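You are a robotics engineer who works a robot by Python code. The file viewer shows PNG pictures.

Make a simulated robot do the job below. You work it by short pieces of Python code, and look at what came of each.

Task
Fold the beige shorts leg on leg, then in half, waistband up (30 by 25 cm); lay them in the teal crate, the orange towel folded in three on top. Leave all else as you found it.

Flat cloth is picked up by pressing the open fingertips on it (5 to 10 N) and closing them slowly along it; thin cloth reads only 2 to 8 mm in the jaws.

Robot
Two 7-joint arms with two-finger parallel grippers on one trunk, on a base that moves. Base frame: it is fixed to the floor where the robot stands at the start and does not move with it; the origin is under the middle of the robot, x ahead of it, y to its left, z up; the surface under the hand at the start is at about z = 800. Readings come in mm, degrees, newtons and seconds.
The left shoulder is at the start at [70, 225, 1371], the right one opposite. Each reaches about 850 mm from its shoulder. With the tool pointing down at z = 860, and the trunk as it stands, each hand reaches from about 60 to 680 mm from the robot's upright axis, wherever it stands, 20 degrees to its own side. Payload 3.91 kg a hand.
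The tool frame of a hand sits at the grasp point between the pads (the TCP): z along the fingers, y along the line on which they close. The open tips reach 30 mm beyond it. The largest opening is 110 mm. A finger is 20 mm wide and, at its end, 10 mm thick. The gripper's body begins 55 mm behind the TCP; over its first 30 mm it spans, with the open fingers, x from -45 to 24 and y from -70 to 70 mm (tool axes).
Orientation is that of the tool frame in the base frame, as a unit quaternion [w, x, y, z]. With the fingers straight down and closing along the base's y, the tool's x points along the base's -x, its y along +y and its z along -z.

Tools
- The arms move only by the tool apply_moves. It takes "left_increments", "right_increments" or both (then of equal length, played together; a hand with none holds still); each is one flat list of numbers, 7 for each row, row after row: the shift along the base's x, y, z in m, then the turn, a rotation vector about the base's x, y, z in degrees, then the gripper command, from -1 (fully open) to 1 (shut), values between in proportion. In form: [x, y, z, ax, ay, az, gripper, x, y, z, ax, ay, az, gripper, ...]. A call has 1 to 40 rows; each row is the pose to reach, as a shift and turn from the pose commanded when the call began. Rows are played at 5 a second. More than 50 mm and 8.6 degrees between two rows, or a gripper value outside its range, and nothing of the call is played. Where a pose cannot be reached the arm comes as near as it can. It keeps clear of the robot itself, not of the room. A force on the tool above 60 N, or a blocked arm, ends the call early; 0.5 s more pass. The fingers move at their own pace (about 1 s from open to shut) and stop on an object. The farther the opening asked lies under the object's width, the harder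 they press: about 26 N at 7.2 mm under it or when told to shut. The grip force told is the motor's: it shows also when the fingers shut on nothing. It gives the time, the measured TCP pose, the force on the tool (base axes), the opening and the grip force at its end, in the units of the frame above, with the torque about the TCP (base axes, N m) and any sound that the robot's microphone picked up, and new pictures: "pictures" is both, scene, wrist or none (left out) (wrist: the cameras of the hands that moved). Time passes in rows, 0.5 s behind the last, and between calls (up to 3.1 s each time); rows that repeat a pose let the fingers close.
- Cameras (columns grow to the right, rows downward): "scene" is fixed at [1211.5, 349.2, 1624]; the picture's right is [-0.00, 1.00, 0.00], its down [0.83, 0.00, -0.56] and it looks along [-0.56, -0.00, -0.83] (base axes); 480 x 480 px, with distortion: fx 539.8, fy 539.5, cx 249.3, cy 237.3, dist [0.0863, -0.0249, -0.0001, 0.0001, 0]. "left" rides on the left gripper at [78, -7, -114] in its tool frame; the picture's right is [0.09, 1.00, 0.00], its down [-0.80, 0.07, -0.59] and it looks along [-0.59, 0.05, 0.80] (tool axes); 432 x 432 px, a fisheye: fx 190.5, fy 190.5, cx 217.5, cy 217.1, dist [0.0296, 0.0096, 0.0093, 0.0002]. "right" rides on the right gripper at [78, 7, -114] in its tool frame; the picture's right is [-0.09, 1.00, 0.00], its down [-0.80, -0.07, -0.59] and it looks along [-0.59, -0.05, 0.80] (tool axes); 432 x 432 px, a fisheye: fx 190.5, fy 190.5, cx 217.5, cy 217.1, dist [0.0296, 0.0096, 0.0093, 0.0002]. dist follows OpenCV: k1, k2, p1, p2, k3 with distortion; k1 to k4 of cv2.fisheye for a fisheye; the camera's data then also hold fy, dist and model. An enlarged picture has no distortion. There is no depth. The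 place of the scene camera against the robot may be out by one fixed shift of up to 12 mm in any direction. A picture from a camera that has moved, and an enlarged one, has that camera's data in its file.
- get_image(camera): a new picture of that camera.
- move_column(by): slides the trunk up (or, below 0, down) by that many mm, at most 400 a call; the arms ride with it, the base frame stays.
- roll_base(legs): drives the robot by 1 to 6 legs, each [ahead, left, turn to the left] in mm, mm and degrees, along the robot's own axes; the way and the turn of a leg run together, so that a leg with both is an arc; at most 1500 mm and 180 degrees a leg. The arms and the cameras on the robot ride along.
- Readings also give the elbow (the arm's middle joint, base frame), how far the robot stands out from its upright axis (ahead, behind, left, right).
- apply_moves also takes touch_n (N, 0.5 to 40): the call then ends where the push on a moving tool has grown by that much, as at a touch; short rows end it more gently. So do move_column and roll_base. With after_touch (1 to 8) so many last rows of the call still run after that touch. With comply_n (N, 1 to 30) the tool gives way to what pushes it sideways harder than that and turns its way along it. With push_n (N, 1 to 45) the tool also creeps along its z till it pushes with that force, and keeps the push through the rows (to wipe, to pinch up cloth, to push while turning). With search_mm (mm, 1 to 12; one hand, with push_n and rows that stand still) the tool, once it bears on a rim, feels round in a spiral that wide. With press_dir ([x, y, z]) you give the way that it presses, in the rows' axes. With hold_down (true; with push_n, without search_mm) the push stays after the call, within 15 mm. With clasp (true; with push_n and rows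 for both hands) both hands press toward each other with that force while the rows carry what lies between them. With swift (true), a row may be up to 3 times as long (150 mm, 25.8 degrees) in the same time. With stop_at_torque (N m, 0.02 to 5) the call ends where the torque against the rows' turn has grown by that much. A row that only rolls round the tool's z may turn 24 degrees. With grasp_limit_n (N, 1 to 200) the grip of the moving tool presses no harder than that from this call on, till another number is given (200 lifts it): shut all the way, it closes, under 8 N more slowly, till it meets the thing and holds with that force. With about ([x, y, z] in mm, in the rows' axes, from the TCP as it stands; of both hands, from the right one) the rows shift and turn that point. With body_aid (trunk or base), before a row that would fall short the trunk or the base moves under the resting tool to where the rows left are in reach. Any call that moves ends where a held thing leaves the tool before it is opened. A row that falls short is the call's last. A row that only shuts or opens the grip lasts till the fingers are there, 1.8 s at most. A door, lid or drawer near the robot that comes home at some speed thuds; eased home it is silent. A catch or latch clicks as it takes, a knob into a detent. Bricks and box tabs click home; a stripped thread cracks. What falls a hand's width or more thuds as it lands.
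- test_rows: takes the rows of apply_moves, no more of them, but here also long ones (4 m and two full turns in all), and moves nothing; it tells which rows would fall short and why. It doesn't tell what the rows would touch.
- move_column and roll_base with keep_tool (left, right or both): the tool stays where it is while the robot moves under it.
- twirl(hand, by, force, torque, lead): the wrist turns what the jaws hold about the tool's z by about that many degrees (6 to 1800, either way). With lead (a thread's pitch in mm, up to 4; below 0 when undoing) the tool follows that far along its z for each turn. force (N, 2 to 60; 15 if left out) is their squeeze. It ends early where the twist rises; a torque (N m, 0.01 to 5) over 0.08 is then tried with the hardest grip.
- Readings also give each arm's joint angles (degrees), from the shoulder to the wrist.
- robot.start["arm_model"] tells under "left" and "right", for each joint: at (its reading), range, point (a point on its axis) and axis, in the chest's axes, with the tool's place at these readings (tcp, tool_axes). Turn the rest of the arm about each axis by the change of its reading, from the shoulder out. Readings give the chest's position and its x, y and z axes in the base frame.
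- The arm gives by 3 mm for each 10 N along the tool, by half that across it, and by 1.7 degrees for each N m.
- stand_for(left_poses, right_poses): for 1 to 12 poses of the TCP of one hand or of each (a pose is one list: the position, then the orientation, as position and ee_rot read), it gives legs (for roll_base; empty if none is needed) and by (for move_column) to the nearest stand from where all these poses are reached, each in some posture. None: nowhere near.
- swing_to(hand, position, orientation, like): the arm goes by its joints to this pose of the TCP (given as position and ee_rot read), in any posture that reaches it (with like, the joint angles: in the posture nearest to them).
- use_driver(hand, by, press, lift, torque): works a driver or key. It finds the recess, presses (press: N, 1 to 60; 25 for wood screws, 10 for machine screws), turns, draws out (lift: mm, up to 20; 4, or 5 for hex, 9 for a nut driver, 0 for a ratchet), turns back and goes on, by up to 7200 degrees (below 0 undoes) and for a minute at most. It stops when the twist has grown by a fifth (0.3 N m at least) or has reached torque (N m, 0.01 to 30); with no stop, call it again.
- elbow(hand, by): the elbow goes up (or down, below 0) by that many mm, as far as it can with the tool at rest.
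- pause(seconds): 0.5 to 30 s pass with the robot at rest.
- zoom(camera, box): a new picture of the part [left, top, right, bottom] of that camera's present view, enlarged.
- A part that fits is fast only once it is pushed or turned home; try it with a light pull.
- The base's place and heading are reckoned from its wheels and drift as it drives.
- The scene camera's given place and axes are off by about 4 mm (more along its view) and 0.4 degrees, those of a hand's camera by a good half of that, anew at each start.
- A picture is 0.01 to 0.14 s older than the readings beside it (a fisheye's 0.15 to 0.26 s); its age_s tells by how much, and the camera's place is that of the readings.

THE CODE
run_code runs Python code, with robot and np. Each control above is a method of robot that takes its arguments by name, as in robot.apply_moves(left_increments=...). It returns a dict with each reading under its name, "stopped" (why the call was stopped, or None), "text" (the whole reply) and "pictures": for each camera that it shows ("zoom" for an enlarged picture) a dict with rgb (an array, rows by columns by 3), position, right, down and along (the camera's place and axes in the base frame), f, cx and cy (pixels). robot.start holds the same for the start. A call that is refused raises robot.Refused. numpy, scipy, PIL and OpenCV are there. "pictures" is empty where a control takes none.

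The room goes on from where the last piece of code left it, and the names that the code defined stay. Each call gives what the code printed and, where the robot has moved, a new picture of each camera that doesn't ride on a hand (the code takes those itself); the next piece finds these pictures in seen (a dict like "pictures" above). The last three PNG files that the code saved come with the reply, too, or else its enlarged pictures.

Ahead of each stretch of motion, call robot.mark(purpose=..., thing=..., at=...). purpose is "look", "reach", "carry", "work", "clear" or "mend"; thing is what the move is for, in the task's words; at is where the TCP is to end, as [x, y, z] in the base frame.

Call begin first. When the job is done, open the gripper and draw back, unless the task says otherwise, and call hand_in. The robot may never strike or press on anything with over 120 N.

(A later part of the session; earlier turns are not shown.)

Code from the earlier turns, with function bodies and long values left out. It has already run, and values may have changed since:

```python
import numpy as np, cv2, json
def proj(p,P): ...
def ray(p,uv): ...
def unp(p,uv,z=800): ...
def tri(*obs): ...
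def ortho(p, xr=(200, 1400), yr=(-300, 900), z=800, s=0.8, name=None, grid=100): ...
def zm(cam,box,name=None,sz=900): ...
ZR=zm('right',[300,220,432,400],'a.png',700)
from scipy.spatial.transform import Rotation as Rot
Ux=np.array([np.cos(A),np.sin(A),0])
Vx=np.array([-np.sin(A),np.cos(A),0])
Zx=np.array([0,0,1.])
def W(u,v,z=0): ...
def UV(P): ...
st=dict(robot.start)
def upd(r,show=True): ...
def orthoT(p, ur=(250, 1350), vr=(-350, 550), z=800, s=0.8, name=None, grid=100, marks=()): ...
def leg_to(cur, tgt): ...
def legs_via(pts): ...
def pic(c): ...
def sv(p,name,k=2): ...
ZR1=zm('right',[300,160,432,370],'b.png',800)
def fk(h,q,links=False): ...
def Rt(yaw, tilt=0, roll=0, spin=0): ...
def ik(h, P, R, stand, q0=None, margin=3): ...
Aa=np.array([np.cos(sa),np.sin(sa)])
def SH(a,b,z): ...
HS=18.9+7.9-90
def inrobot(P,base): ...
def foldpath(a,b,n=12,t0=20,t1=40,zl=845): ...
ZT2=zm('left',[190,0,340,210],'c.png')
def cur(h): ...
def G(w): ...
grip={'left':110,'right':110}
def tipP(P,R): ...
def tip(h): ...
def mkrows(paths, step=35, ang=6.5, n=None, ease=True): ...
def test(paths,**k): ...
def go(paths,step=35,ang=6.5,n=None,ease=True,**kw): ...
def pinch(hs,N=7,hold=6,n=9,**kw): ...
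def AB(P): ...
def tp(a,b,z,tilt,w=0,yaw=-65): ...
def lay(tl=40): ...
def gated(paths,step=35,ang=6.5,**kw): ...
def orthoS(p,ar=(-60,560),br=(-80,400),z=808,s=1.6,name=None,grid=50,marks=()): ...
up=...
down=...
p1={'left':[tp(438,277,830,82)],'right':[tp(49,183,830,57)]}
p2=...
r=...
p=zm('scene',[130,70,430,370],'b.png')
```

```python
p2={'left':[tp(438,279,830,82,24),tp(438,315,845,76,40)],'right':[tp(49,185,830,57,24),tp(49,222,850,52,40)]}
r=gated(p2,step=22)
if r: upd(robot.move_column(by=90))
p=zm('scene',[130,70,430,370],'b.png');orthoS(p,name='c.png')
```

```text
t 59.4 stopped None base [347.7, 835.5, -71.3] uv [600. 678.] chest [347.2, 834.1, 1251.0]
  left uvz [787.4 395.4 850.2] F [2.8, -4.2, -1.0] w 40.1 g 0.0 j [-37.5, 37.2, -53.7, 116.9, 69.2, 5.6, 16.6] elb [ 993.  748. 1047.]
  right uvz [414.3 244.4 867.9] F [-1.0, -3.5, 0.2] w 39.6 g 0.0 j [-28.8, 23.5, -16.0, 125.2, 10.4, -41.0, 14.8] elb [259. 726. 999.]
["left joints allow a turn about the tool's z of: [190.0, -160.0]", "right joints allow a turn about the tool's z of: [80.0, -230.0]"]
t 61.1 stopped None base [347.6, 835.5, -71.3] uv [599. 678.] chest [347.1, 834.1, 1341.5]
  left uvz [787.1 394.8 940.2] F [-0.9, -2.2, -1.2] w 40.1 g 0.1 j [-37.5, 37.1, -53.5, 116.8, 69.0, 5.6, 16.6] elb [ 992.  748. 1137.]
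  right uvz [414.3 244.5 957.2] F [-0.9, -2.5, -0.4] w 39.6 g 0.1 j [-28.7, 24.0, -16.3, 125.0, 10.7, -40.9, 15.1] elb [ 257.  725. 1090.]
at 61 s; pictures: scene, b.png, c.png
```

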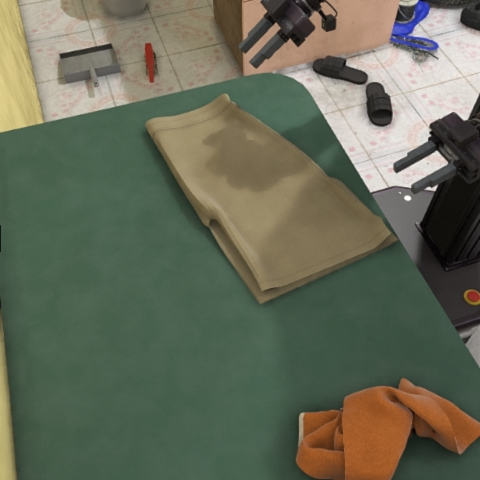

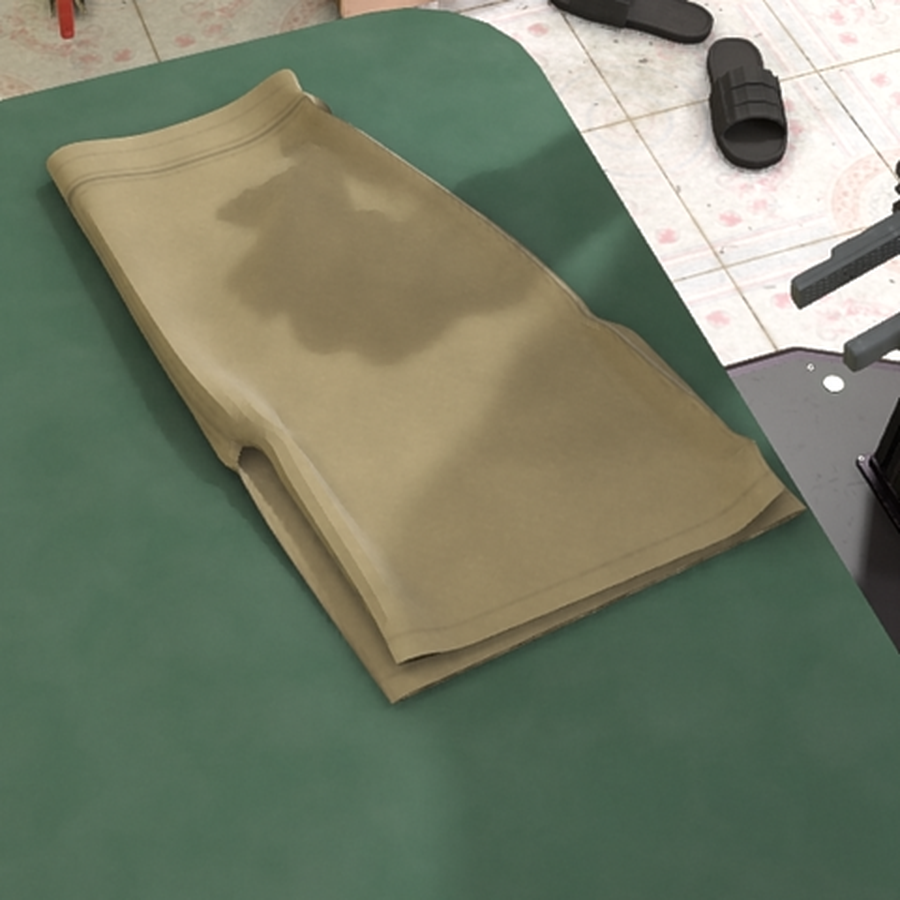

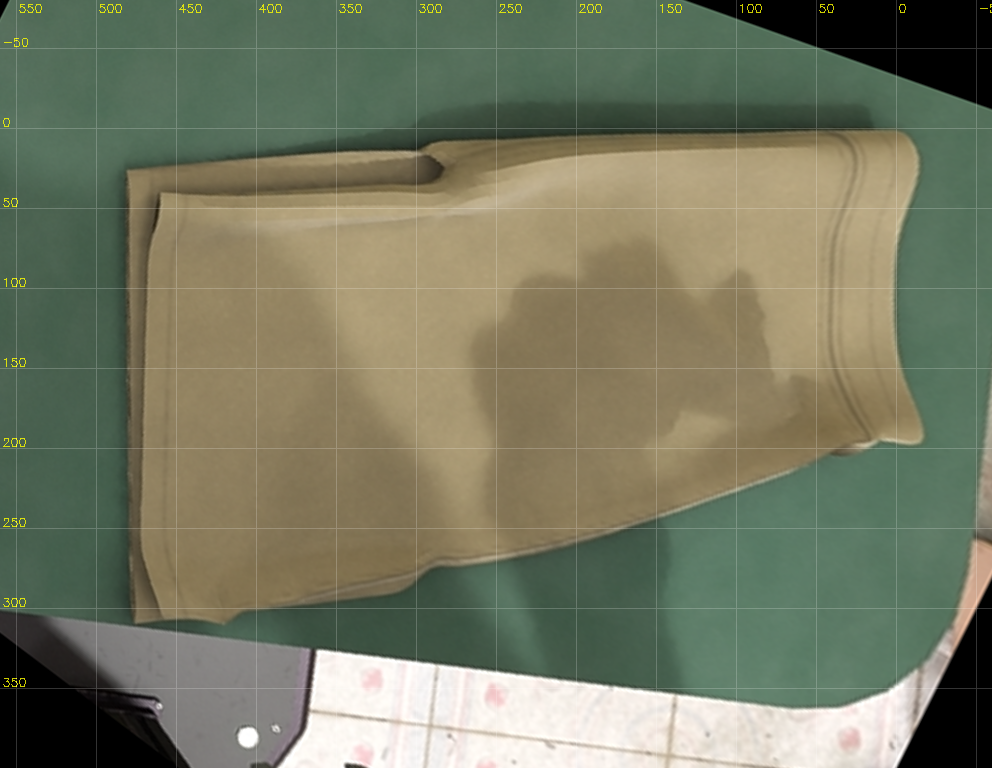

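```python
def onplane(p,uv,axis,val):
    d=ray(p,uv);n={'u':Ux,'v':Vx,'z':Zx}[axis];t=(val-p['position']@n)/(d@n);return UV(p['position']+t*d).round()
k9=432/900;k7=432/700;k8=432/800
for z in (800,780):
  print(z,[onplane(ZT2,(x*k9,y*k9),'z',z) for x,y in [(606,205),(625,222),(900,260),(680,0),(648,0),(290,790)]])
  print('ZR bottom',onplane(ZR,(675*k7,182*k7),'z',z),onplane(ZR,(683*k7,178*k7),'z',z),'ZR1 bottom',onplane(ZR1,(555*k8,318*k8),'z',z))
for u in (1255,1270): print(u,'near rim corners',onplane(ZR,(437*k7,273*k7),'u',u),onplane(ZR1,(614*k8,372*k8),'u',u))
for z in (920,935,950): print(z,'rim',onplane(ZR,(437*k7,273*k7),'z',z),onplane(ZR,(385*k7,320*k7),'z',z),onplane(ZR1,(614*k8,372*k8),'z',z),onplane(ZR1,(607*k8,428*k8),'z',z),'bench',onplane(ZR1,(665*k8,362*k8),'z',z))
ZL5=zm('left',[300,100,432,380],'a.png');ZR5=zm('right',[290,80,432,330],'b.png')
```

```text
800 [array([1262.,  312.,  800.]), array([1273.,  309.,  800.]), array([1398.,  311.,  800.]), array([1251.,  352.,  800.]), array([1240.,  351.,  800.]), array([1247.,   27.,  800.])]
ZR bottom [1262.  715.  800.] [1248.  717.  800.] ZR1 bottom [1268.  702.  800.]
780 [array([1277.,  322.,  780.]), array([1289.,  318.,  780.]), array([1423.,  320.,  780.]), array([1265.,  364.,  780.]), array([1254.,  363.,  780.]), array([1261.,   15.,  780.])]
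ZR bottom [1339.  777.  780.] [1323.  779.  780.] ZR1 bottom [1337.  718.  780.]
1255 near rim corners [1255.  325.  882.] [1255.  702.  883.]
1270 near rim corners [1270.  332.  879.] [1270.  706.  880.]
920 rim [1042.  236.  920.] [1359.  241.  920.] [1069.  660.  920.] [1396.  667.  920.] bench [1065.  702.  920.]
935 rim [958. 201. 935.] [1239.  206.  935.] [994. 643. 935.] [1284.  649.  935.] bench [990. 680. 935.]
950 rim [874. 166. 950.] [1120.  170.  950.] [919. 626. 950.] [1172.  631.  950.] bench [915. 658. 950.]
at 61 s; pictures: a.png, b.png
```

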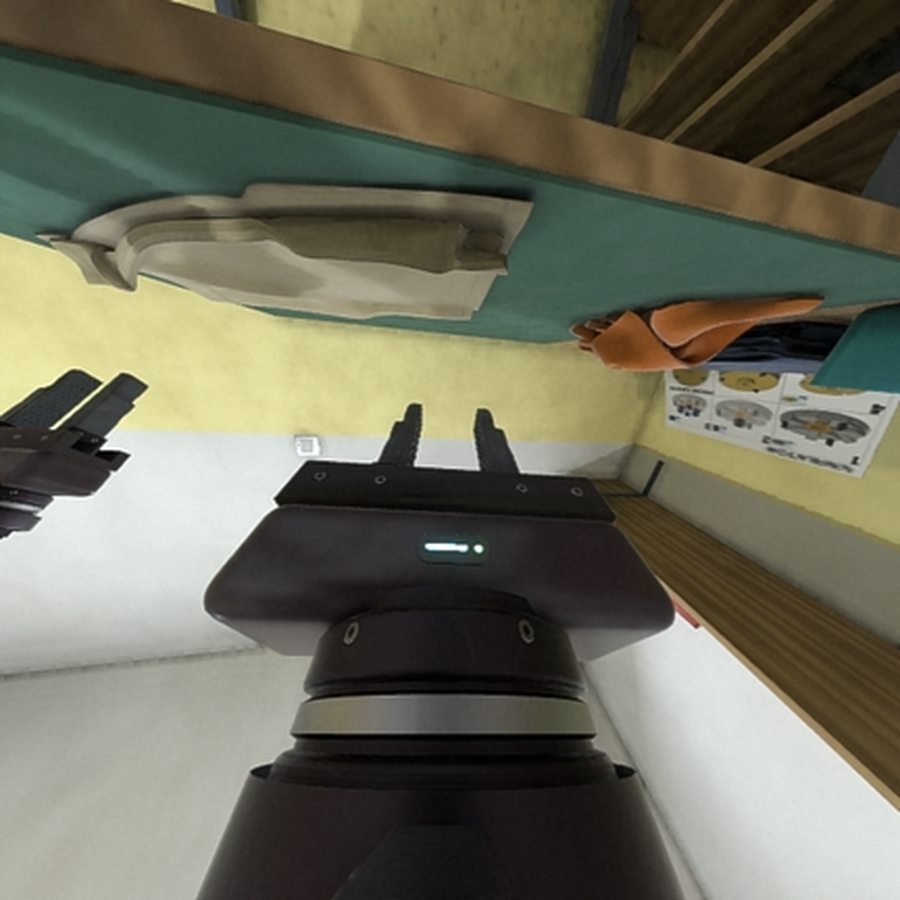

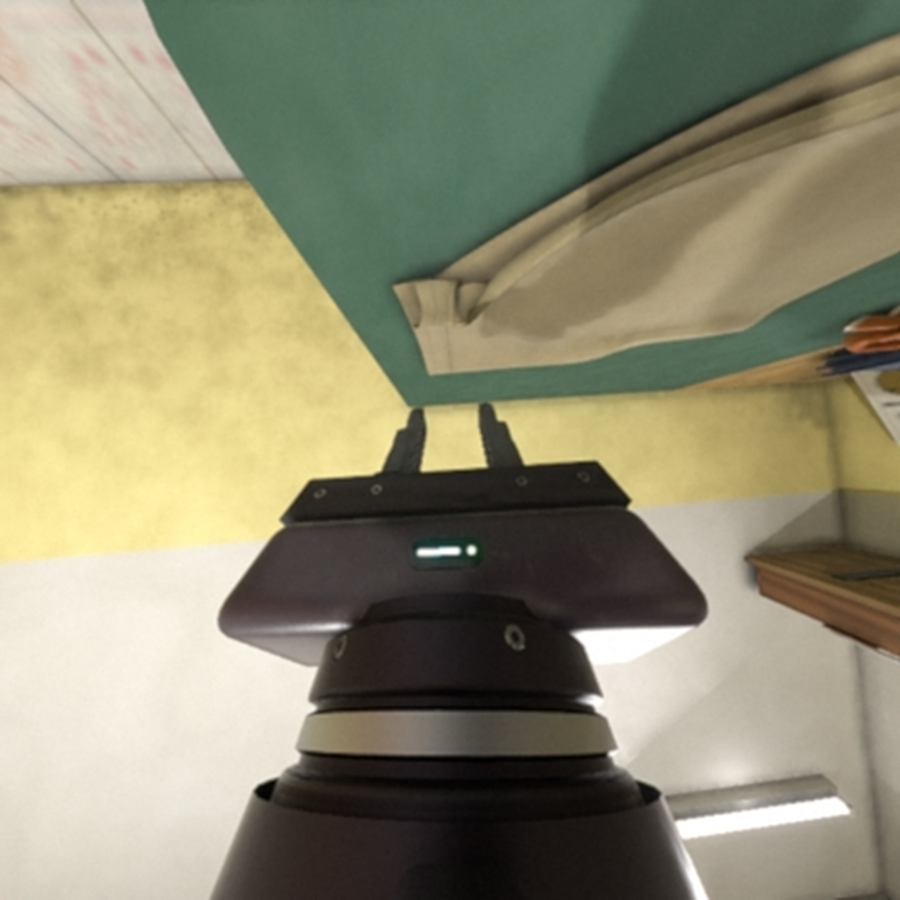

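```python
zm('left',[110,60,270,150],'a.png');ZR6=zm('right',[140,110,260,200],'b.png');zm('scene',[135,80,255,160],'c.png')
ZL6=zm('left',[300,100,432,380])
# shelf front edge: seen from left and right
X,e=tri((ZL5,(600*k9,486*k9)),(ZR5,(748*k9,556*k9)));print(UV(X).round(),e)
```

```text
[2500. -985. 1840.] [24.071002755850923, 24.07100275585113]
at 61 s; pictures: a.png, b.png, c.png
```

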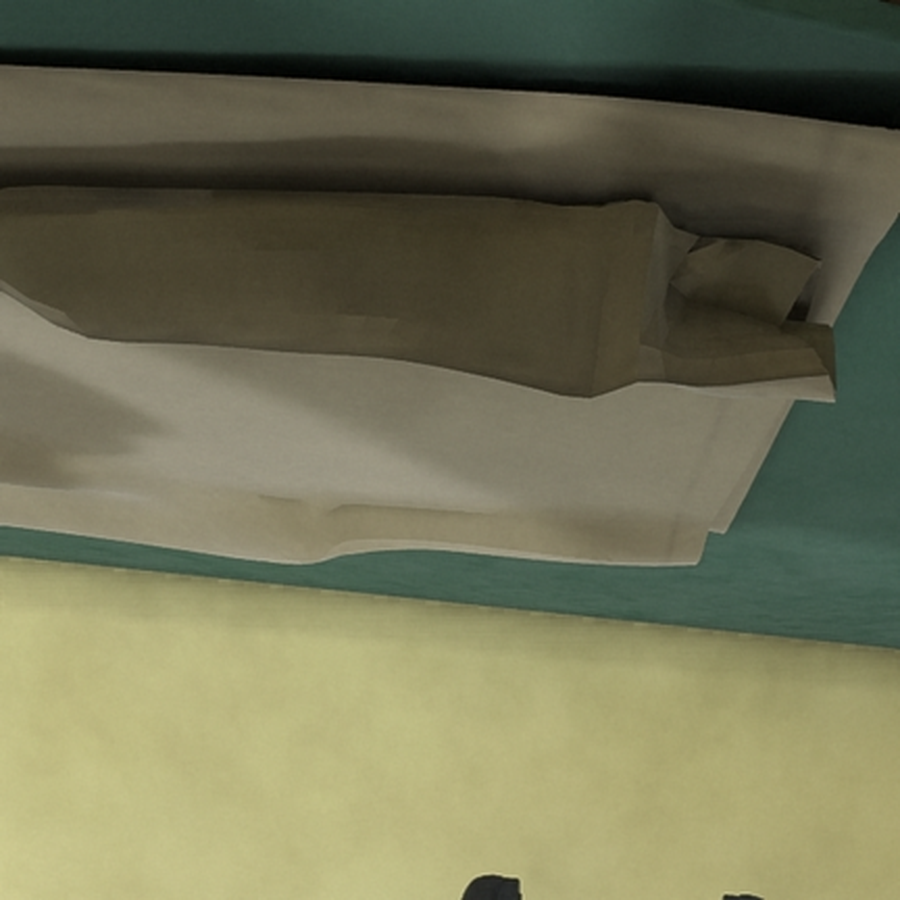

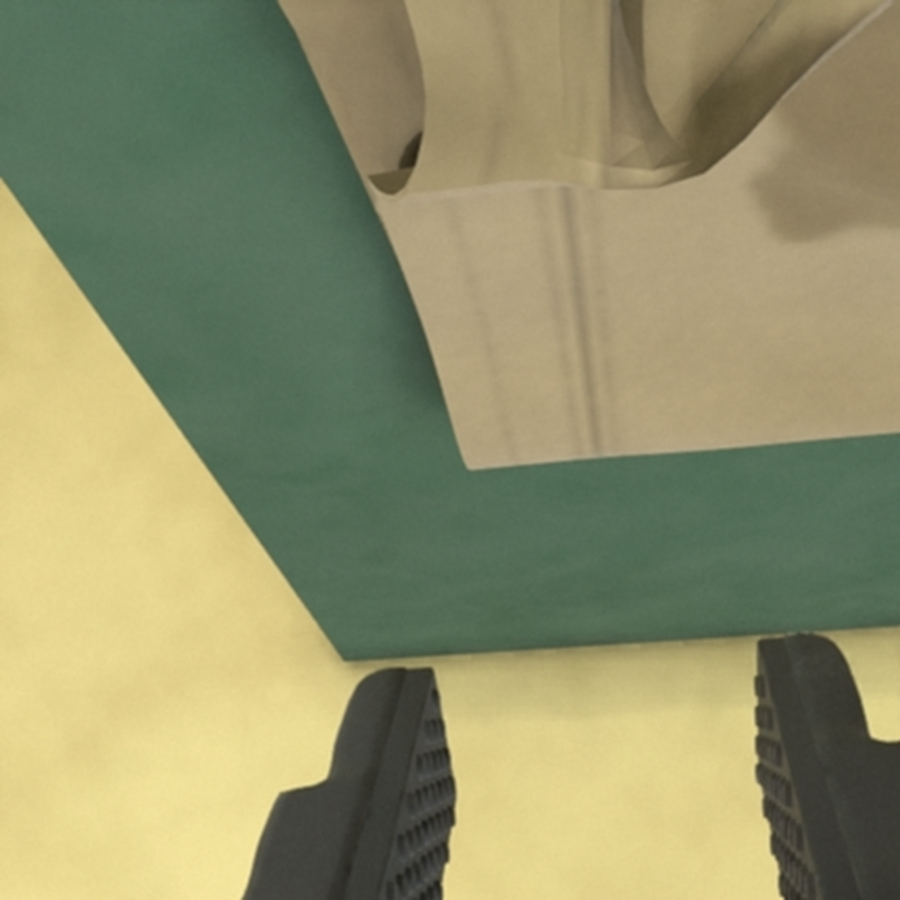

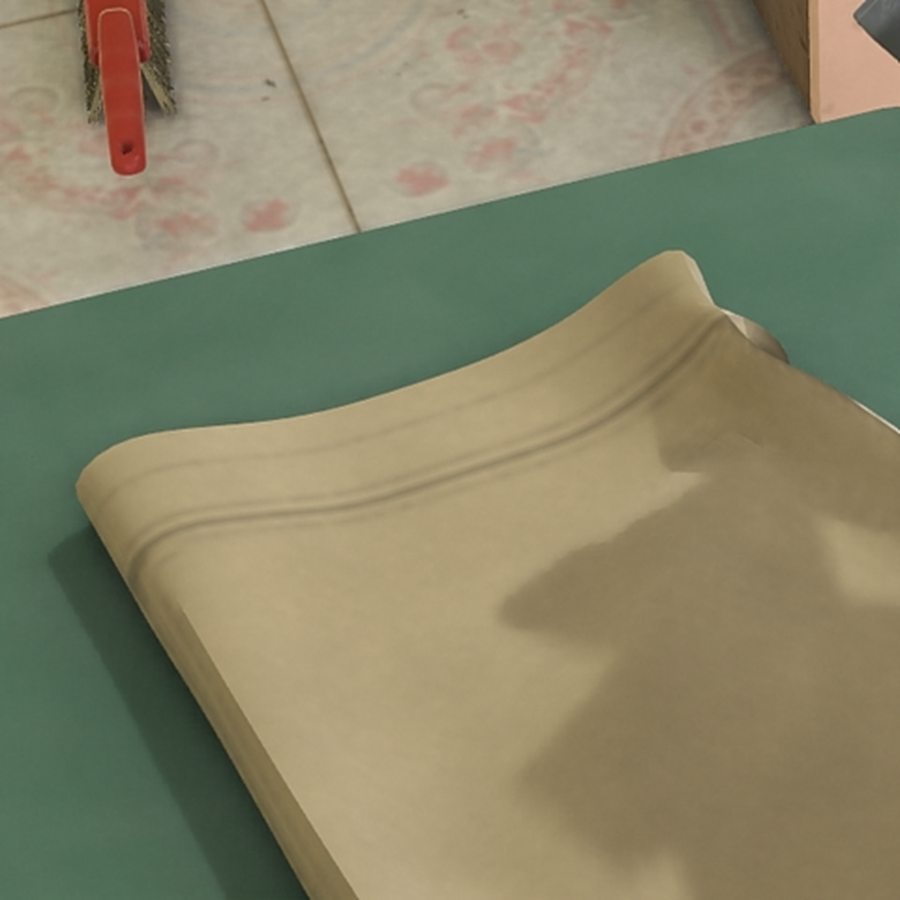

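```python
def tq(a,b,z,roll=0,tilt=0,w=0,yaw=HS): R=Rt(yaw,tilt,roll);return (tipP(SH(a,b,z),R),R,w)
def tu(u,v,z,yaw,tilt=0,roll=0,w=0,spin=0): R=Rt(yaw,tilt,roll,spin);return (tipP(W(u,v,z),R),R,w)
paths={'right':[tq(35,150,905,3,18,64),tq(30,100,850,5,0,64)],'left':[tu(830,320,945,-68,42,0,50),tu(860,280,950,-71,10,0,64)]}
robot.mark(purpose='reach',thing='beige shorts, waistband',at=[float(x) for x in tq(30,100,803,5)[0]])
r=gated(paths,step=32)
R7=zm('right',[130,60,300,230],'a.png')
orthoS(pic('right'),ar=(-60,200),br=(-30,260),s=3,name='b.png',z=806)
```

```text
t 65.8 stopped None base [347.7, 835.5, -71.3] uv [600. 678.] chest [349.6, 830.7, 1342.1]
  left uvz [860.1 285.3 979.4] F [1.5, -2.5, -1.0] w 65.0 g 0.1 j [38.1, 65.0, -51.7, 121.2, -83.6, -29.8, 136.4] elb [1089.  509. 1239.]
  right uvz [412.   99.2 880.9] F [-0.2, -1.8, 1.4] w 63.6 g 0.1 j [27.7, -2.7, 6.6, 63.2, -31.6, -91.6, 18.7] elb [ 384.  452. 1086.]
["left joints allow a turn about the tool's z of: [310.0, -30.0]", "right joints allow a turn about the tool's z of: [250.0, -260.0]"]
at 66 s; pictures: scene, a.png, b.png
```

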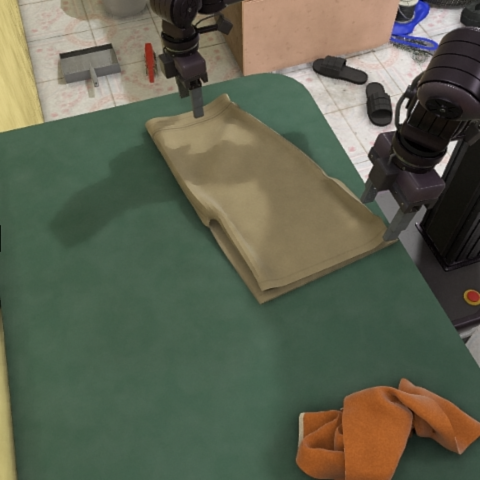

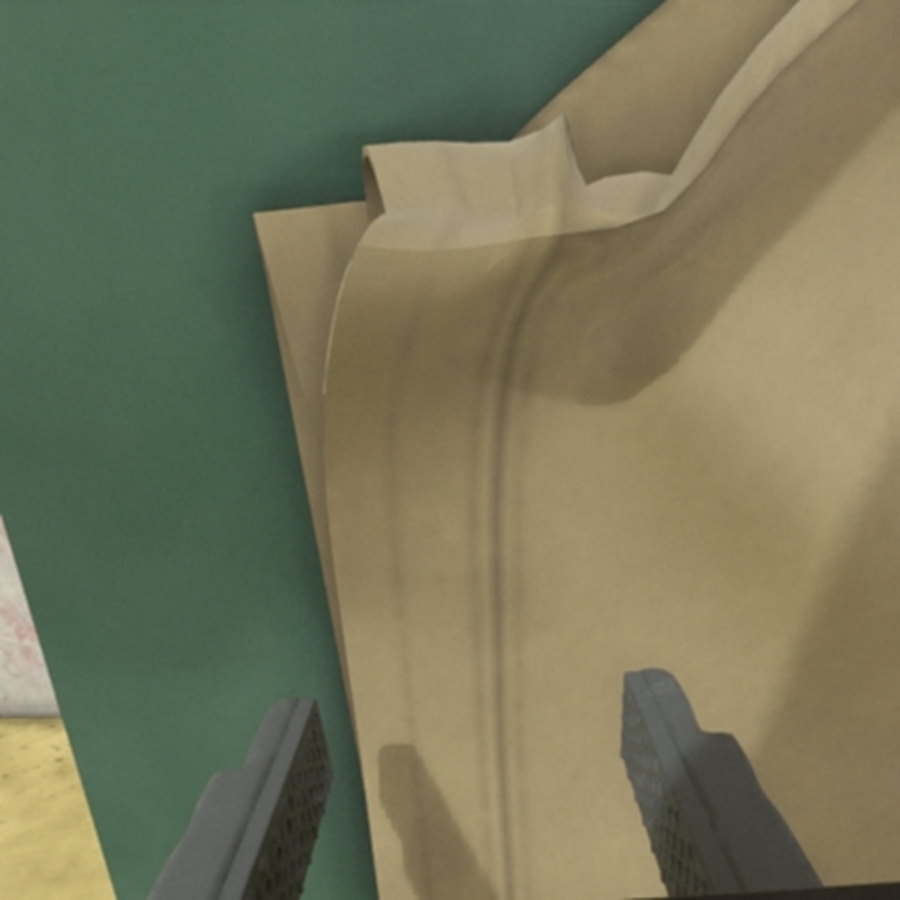

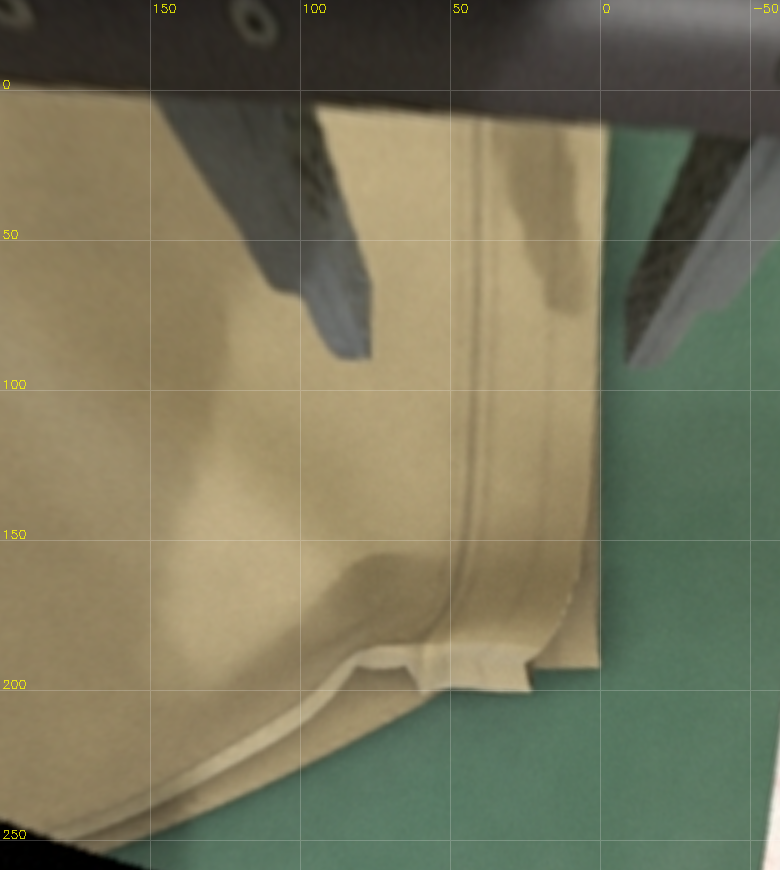

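```python
def rows_from(h,poses):
    P0,R0=cur(h);out=[]
    for P,R,w in poses: out+=list((P-P0)/1000)+list(Rot.from_matrix(R@R0.T).as_rotvec(degrees=True))+[G(w)]
    return [float(v) for v in out]
def report(r):
    upd(r);print([l for l in r['text'].split('\n') if not l.startswith(('left_','right_','time_s','chest','robot x','stands','trunk travel','left joints','right joints'))])
def edge_poses(piv,yaw,w0,T,side,hold=6,dw=4.5,tilt=0,phimax=12,wend=8):
    # piv: inner edge of the finger that stays on the stack; side=+1: stack lies to the hand's left
    ws=[w0]*hold+list(np.arange(w0-dw,wend,-dw))+[0,0,0,0];out=[]
    wl=[w0]+ws[:-1]
    for w,wp in zip(ws,wl):
        wp=max(wp,wend);phi=min(np.degrees(np.arcsin(min(T/(wp+10),1))),phimax)*side
        R=Rt(yaw,tilt,phi);out.append((tipP(piv-side*R[:,1]*wp/2,R),R,w))
    return out
ps=edge_poses(SH(60,100,813),HS,64,6,+1)
gated({'right':[ps[0]]},step=15)
robot.mark(purpose='work',thing='beige shorts, grip the waistband',at=[float(x) for x in ps[-1][0]-7*Zx])
r=robot.apply_moves(right_increments=rows_from('right',ps),push_n=8);grip['right']=0;report(r)
print(AB(tip('right')))
zm('right',[150,110,290,250],'a.png');zm('scene',[130,70,280,220],'b.png')
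```

```text
t 67.2 stopped None base [347.6, 835.5, -71.3] uv [599. 678.] chest [349.5, 830.7, 1342.1]
  left uvz [860.2 285.4 979.6] F [1.4, -1.7, -0.6] w 65.0 g 0.0 j [38.1, 65.1, -51.7, 121.2, -83.5, -29.8, 136.4] elb [1089.  509. 1239.]
  right uvz [410.4  98.1 840.4] F [0.0, 0.8, 1.4] w 63.6 g 0.0 j [28.7, -0.2, 2.9, 55.2, -29.1, -83.8, 18.1] elb [ 373.  447. 1089.]
["right joints allow a turn about the tool's z of: [190.0, -310.0]"]
t 72.4 stopped None base [347.6, 835.5, -71.3] uv [599. 678.] chest [348.7, 831.3, 1342.2]
  left uvz [859.9 285.7 979.8] F [2.3, -1.9, -0.9] w 65.0 g 0.1 j [38.1, 65.0, -51.7, 121.1, -83.5, -29.8, 136.3] elb [1089.  509. 1239.]
  right uvz [433.3 101.2 833.4] F [-4.7, -2.4, 6.7] w 10.4 g 25.1 j [29.1, -3.5, 9.5, 52.6, -31.0, -82.3, 16.3] elb [ 387.  446. 1090.]
[]
[ 54.59538287  99.30039164 804.03206095]
at 72 s; pictures: scene, a.png, b.png
```

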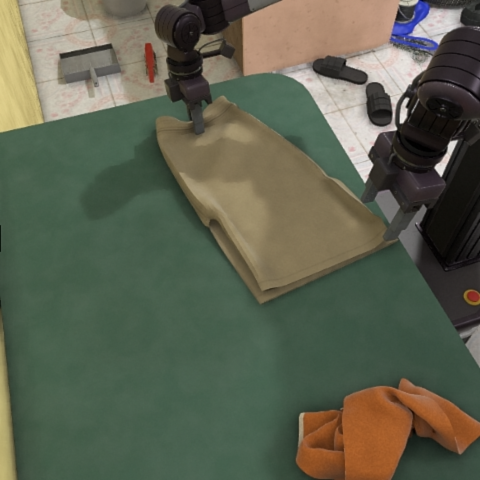

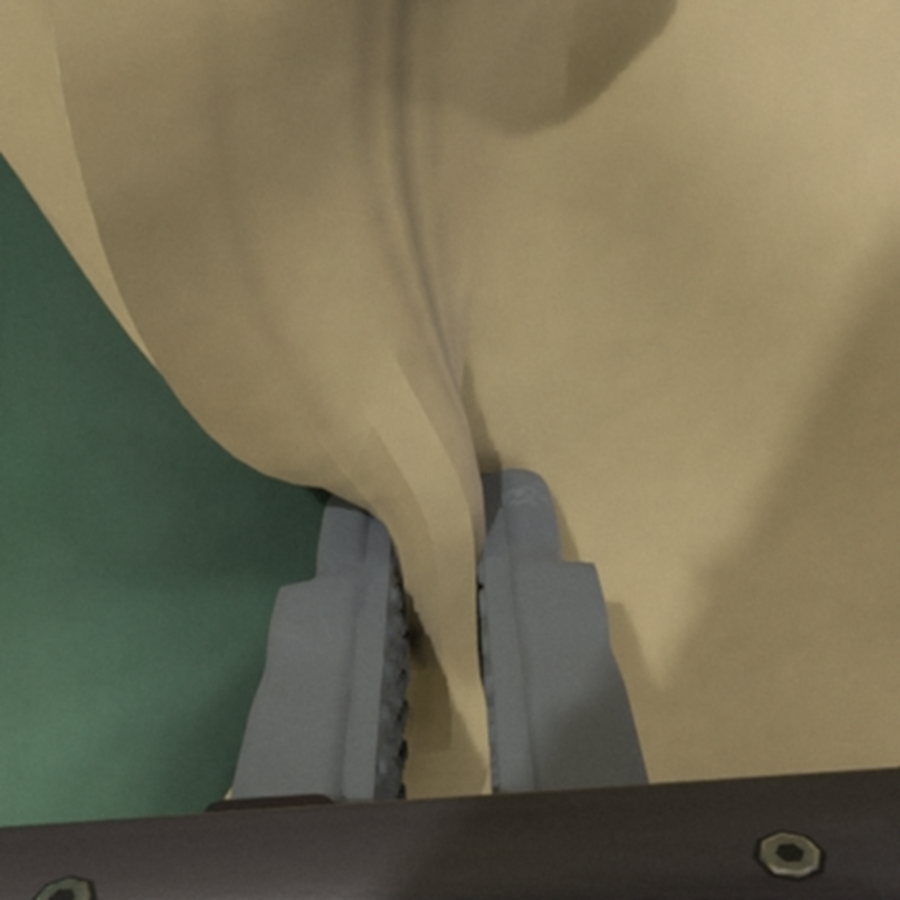

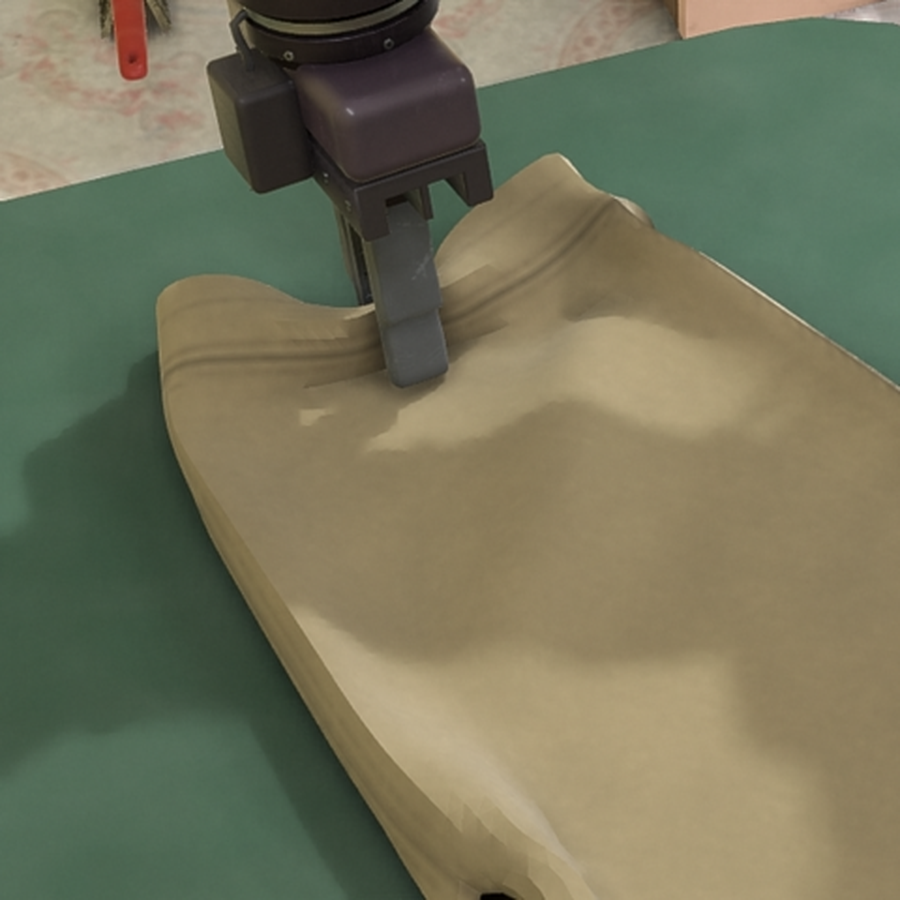

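```python
robot.mark(purpose='work',thing='beige shorts, fold in half, waistband up',at=[float(x) for x in tq(405,100,832,-35)[0]])
r=gated({'right':[tq(62,100,845,10),tq(90,100,900,5),tq(125,100,940,-2),tq(160,100,960,-8)]},step=22)
zm('scene',[110,20,430,340],'a.png')
if r:
    t=UV(st['robot x, y, heading'][:2])+160*Aa
    upd(robot.roll_base(legs=legs_via([(t[0],t[1],st['robot x, y, heading'][2])])))
    print(AB(tip('right')))
    zm('scene',[110,20,430,340],'b.png')
    test({'right':[tq(360,100,915,-20),tq(390,100,870,-28),tq(402,100,838,-35)]},step=22)
```

```text
t 78.0 stopped None base [347.6, 835.5, -71.3] uv [599. 678.] chest [350.2, 830.2, 1341.8]
  left uvz [859.9 285.4 979.5] F [1.2, -1.6, 0.1] w 65.0 g 0.1 j [38.2, 65.0, -51.7, 121.4, -83.7, -29.9, 136.7] elb [1089.  509. 1239.]
  right uvz [550.1 118.3 986.4] F [1.0, -0.1, 0.2] w 10.0 g 24.3 j [86.7, 3.5, -104.6, 57.3, -81.2, -0.2, 136.6] elb [ 373.  309. 1320.]
["right joints allow a turn about the tool's z of: [30.0, -330.0]"]
t 80.3 stopped None base [490.5, 907.6, -71.7] uv [758. 700.] chest [495.8, 903.0, 1341.8]
  left uvz [1019.2  305.8  979.4] F [2.7, -1.3, -1.2] w 65.0 g 0.0 j [38.1, 65.0, -51.7, 121.4, -83.7, -29.8, 136.6] elb [1247.  528. 1239.]
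  right uvz [708.6 140.4 986.5] F [-1.2, -1.2, 0.2] w 10.0 g 24.1 j [86.7, 3.4, -104.6, 57.3, -81.2, -0.2, 136.6] elb [ 532.  332. 1320.]
[322.39855362 100.54297219 956.77726105]
right hand would fall short: row 5, 6, 7, 8, 9, 10 (row 5: the arm would meet the robot's body; short by 19.0 mm and 3.0 degrees; no clear posture reaches the last pose from here; it does with the base 200.0 mm ahead and 0.0 to the left; it does with the tool turned by [-6.0, -27.0, 12.0] degrees about the base axes; with body_aid the robot looks for a place from which the rows are in reach)
at 81 s; pictures: scene, a.png, b.png
```

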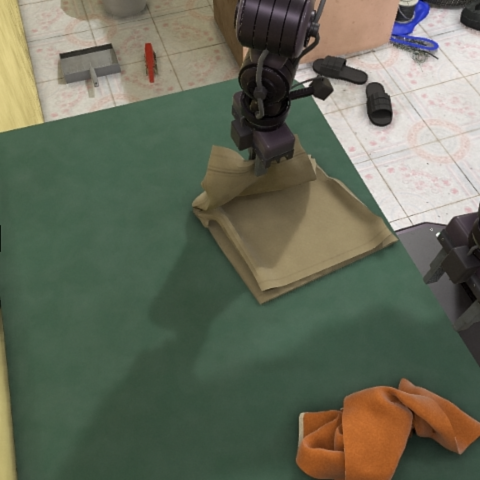

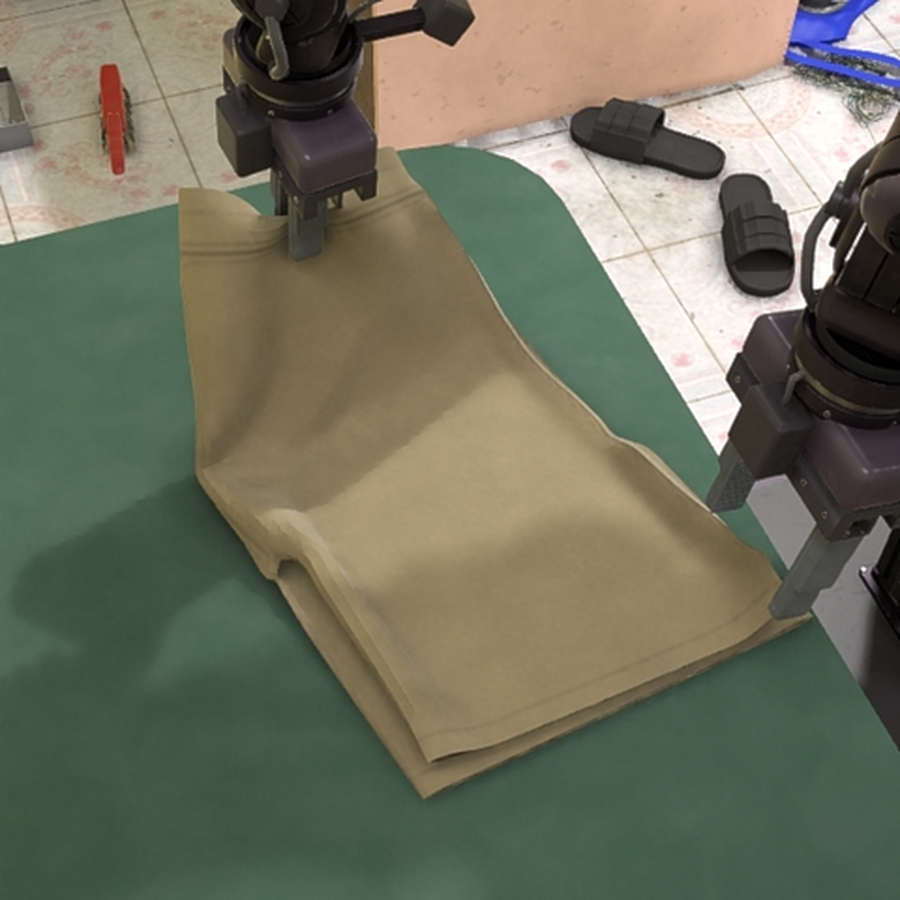

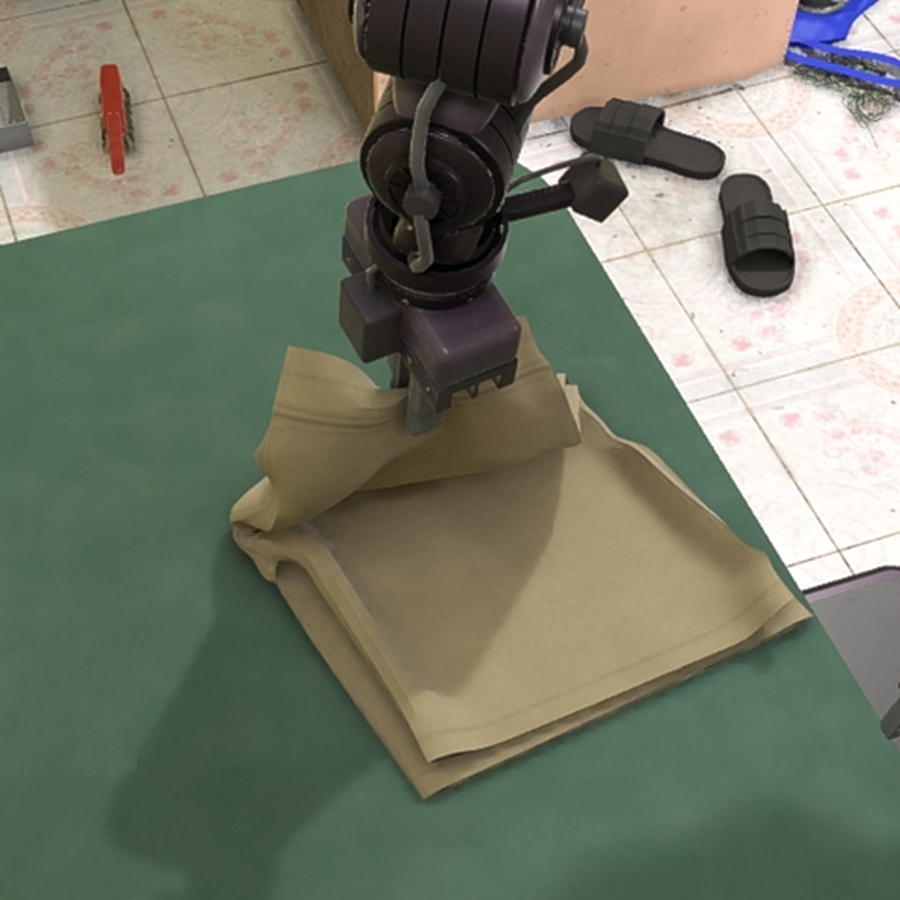

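```python
def qt(paths,step=25,ang=6.5):
    t=robot.test_rows(**mkrows(paths,step,ang))['text'];return 'OK' if 'every row is in reach' in t else t[:170]
for du,dv,dzz in [(0,0,0),(120,0,0),(0,-120,0),(120,-120,0),(0,0,-100),(120,-120,-80)]:
  for rl in (0,-20,-35,-50):
    ps=[tq(360,100,915,(-8+rl)/2),tq(390,100,870,rl*0.8),tq(402,100,838,rl)]
    ps=[(P-W(du,dv,dzz),R,w) for P,R,w in [cur('right')+(0,)]+ps]
    print(du,dv,dzz,rl,qt({'right':ps}))
```

```text
0 0 0 0 OK
0 0 0 -20 right hand would fall short: row 5, 6, 7, 8 (row 5: the arm would meet the robot's body; short by 11.0 mm and 0.0 degrees; no clear posture reaches the last pose from her
0 0 0 -35 right hand would fall short: row 4, 5, 6, 7, 8, 9 (row 4: joint 2, 5 at its end (1 is at the shoulder); short by 10.0 mm and 2.0 degrees; no clear posture reaches the las
0 0 0 -50 right hand would fall short: row 4, 5, 6, 7, 8, 9, 10 (row 4: the arm would meet the robot's body; short by 10.0 mm and 3.0 degrees; no clear posture reaches the last pos
120 0 0 0 OK
120 0 0 -20 OK
120 0 0 -35 right hand would fall short: row 13 (row 13: the arm would meet the robot's body; short by 7.0 mm and 1.0 degrees; another posture of the arm reaches the last pose; with 
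120 0 0 -50 right hand would fall short: row 12, 13, 14, 15 (row 12: the arm would meet the robot's body; short by 11.0 mm and 2.0 degrees; the last pose is in reach with the trunk m
0 -120 0 0 OK
0 -120 0 -20 OK
0 -120 0 -35 right hand would fall short: row 11, 12, 13, 14 (row 11: the arm would meet the robot's body; short by 7.0 mm and 1.0 degrees; no clear posture reaches the last pose from
0 -120 0 -50 right hand would fall short: row 10, 11, 12, 13, 14, 15 (row 10: the arm would meet the robot's body; short by 6.0 mm and 2.0 degrees; no clear posture reaches the last p
120 -120 0 0 OK
120 -120 0 -20 OK
120 -120 0 -35 OK
120 -120 0 -50 right hand would fall short: row 16, 17, 18 (row 16: the arm would meet the robot's body; short by 4.0 mm and 1.0 degrees; another posture of the arm reaches the last pos
0 0 -100 0 OK
0 0 -100 -20 right hand would fall short: row 11, 12, 13 (row 11: the arm would meet the robot's body; short by 5.0 mm and 0.0 degrees; no clear posture reaches the last pose from her
0 0 -100 -35 right hand would fall short: row 9, 10, 11, 12, 13 (row 9: the arm would meet the robot's body; short by 21.0 mm and 2.0 degrees; no clear posture reaches the last pose f
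0 0 -100 -50 right hand would fall short: row 9, 10, 11, 12, 13, 14 (row 9: joint 5 at its end (1 is at the shoulder); short by 23.0 mm and 6.0 degrees; no clear posture reaches the l
120 -120 -80 0 OK
120 -120 -80 -20 OK
120 -120 -80 -35 OK
120 -120 -80 -50 right hand would fall short: row 17, 18 (row 17: the arm would meet the robot's body; short by 15.0 mm and 4.0 degrees; the last pose is in reach with the trunk moved by
at 81 s; pictures: scene
```

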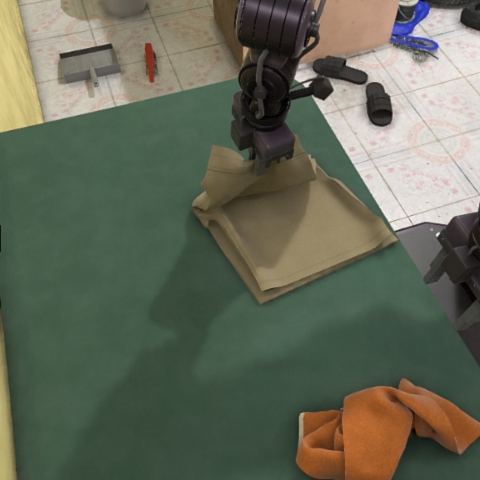

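```python
def line_uz(p,uv):
    d=UV(ray(p,uv));c=UV(p['position']);return c[[0,2]],d[[0,2]]/np.hypot(d[0],d[2])
for uvL in [(620,520),(700,630),(900,818)]:
  for uvR in [(760,592),(900,660)]:
    c1,d1=line_uz(ZL5,np.array(uvL)*k9);c2,d2=line_uz(ZR5,np.array(uvR)*k9)
    t=np.linalg.solve(np.c_[d1,-d2],c2-c1);print(uvL,uvR,(c1+t[0]*d1).round(),np.degrees(np.arctan2(d1[1],d1[0])).round(1),np.degrees(np.arctan2(d2[1],d2[0])).round(1))
print('room corner',onplane(ZL5,(638*k9,445*k9),'v',-312),onplane(ZR5,(838*k9,492*k9),'v',-312))
print('bracket on wall',onplane(ZL5,(645*k9,495*k9),'u',1700),onplane(ZL5,(660*k9,462*k9),'u',1700))
```

```text
(620, 520) (760, 592) [2722. 2159.] 33.0 27.3
(620, 520) (900, 660) [3113. 2412.] 33.0 28.2
(700, 630) (760, 592) [1690. 1626.] 38.5 27.3
(700, 630) (900, 660) [1784. 1701.] 38.5 28.2
(900, 818) (760, 592) [1716. 1640.] 38.3 27.3
(900, 818) (900, 660) [1815. 1718.] 38.3 28.2
room corner [1855. -312. 1194.] [1830. -312. 1201.]
bracket on wall [1700.  -83. 1329.] [1700.  -90. 1180.]
at 81 s; pictures: none, as the robot has not moved
```

```python
upd(robot.roll_base(legs=legs_via([(885,580,st['robot x, y, heading'][2])]),keep_tool='right'))
print(AB(tip('right')))
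r=gated({'right':[tq(358,100,918,-20),tq(388,100,875,-28),tq(402,100,842,-35)]},step=20)
print(AB(tip('right')))
p=zm('scene',[170,120,420,370],'b.png');orthoS(p,name='c.png')
zm('right',[110,60,330,280],'a.png')
```

```text
t 85.1 stopped None base [647.7, 830.9, -71.7] uv [882. 576.] chest [650.6, 828.5, 1341.2]
  left uvz [1143.2  185.   979.8] F [2.4, -2.4, -0.8] w 65.0 g 0.0 j [38.1, 65.2, -51.6, 121.3, -83.6, -29.7, 136.5] elb [1373.  407. 1239.]
  right uvz [705.2 139.  986.3] F [-0.6, -0.6, -0.7] w 10.0 g 23.8 j [86.6, 37.5, -103.2, 103.7, -82.3, -10.3, 148.5] elb [ 488.  262. 1322.]
[318.9892124   99.59276677 956.5659708 ]
t 87.7 stopped None base [647.7, 830.8, -71.7] uv [882. 576.] chest [653.0, 829.3, 1341.8]
  left uvz [1144.3  184.8  979.5] F [0.0, -1.7, 0.1] w 65.0 g 0.0 j [38.0, 64.9, -51.4, 121.3, -83.9, -29.9, 136.6] elb [1372.  407. 1238.]
  right uvz [801.2 152.6 866.4] F [0.3, -1.6, -0.6] w 10.1 g 23.6 j [77.6, -12.7, -131.3, 64.9, -83.9, -5.6, 165.8] elb [ 736.  230. 1267.]
["right joints allow a turn about the tool's z of: [0.0, -340.0]"]
[402.61460188  99.70369458 841.90338725]
at 88 s; pictures: scene, b.png, c.png, a.png
```

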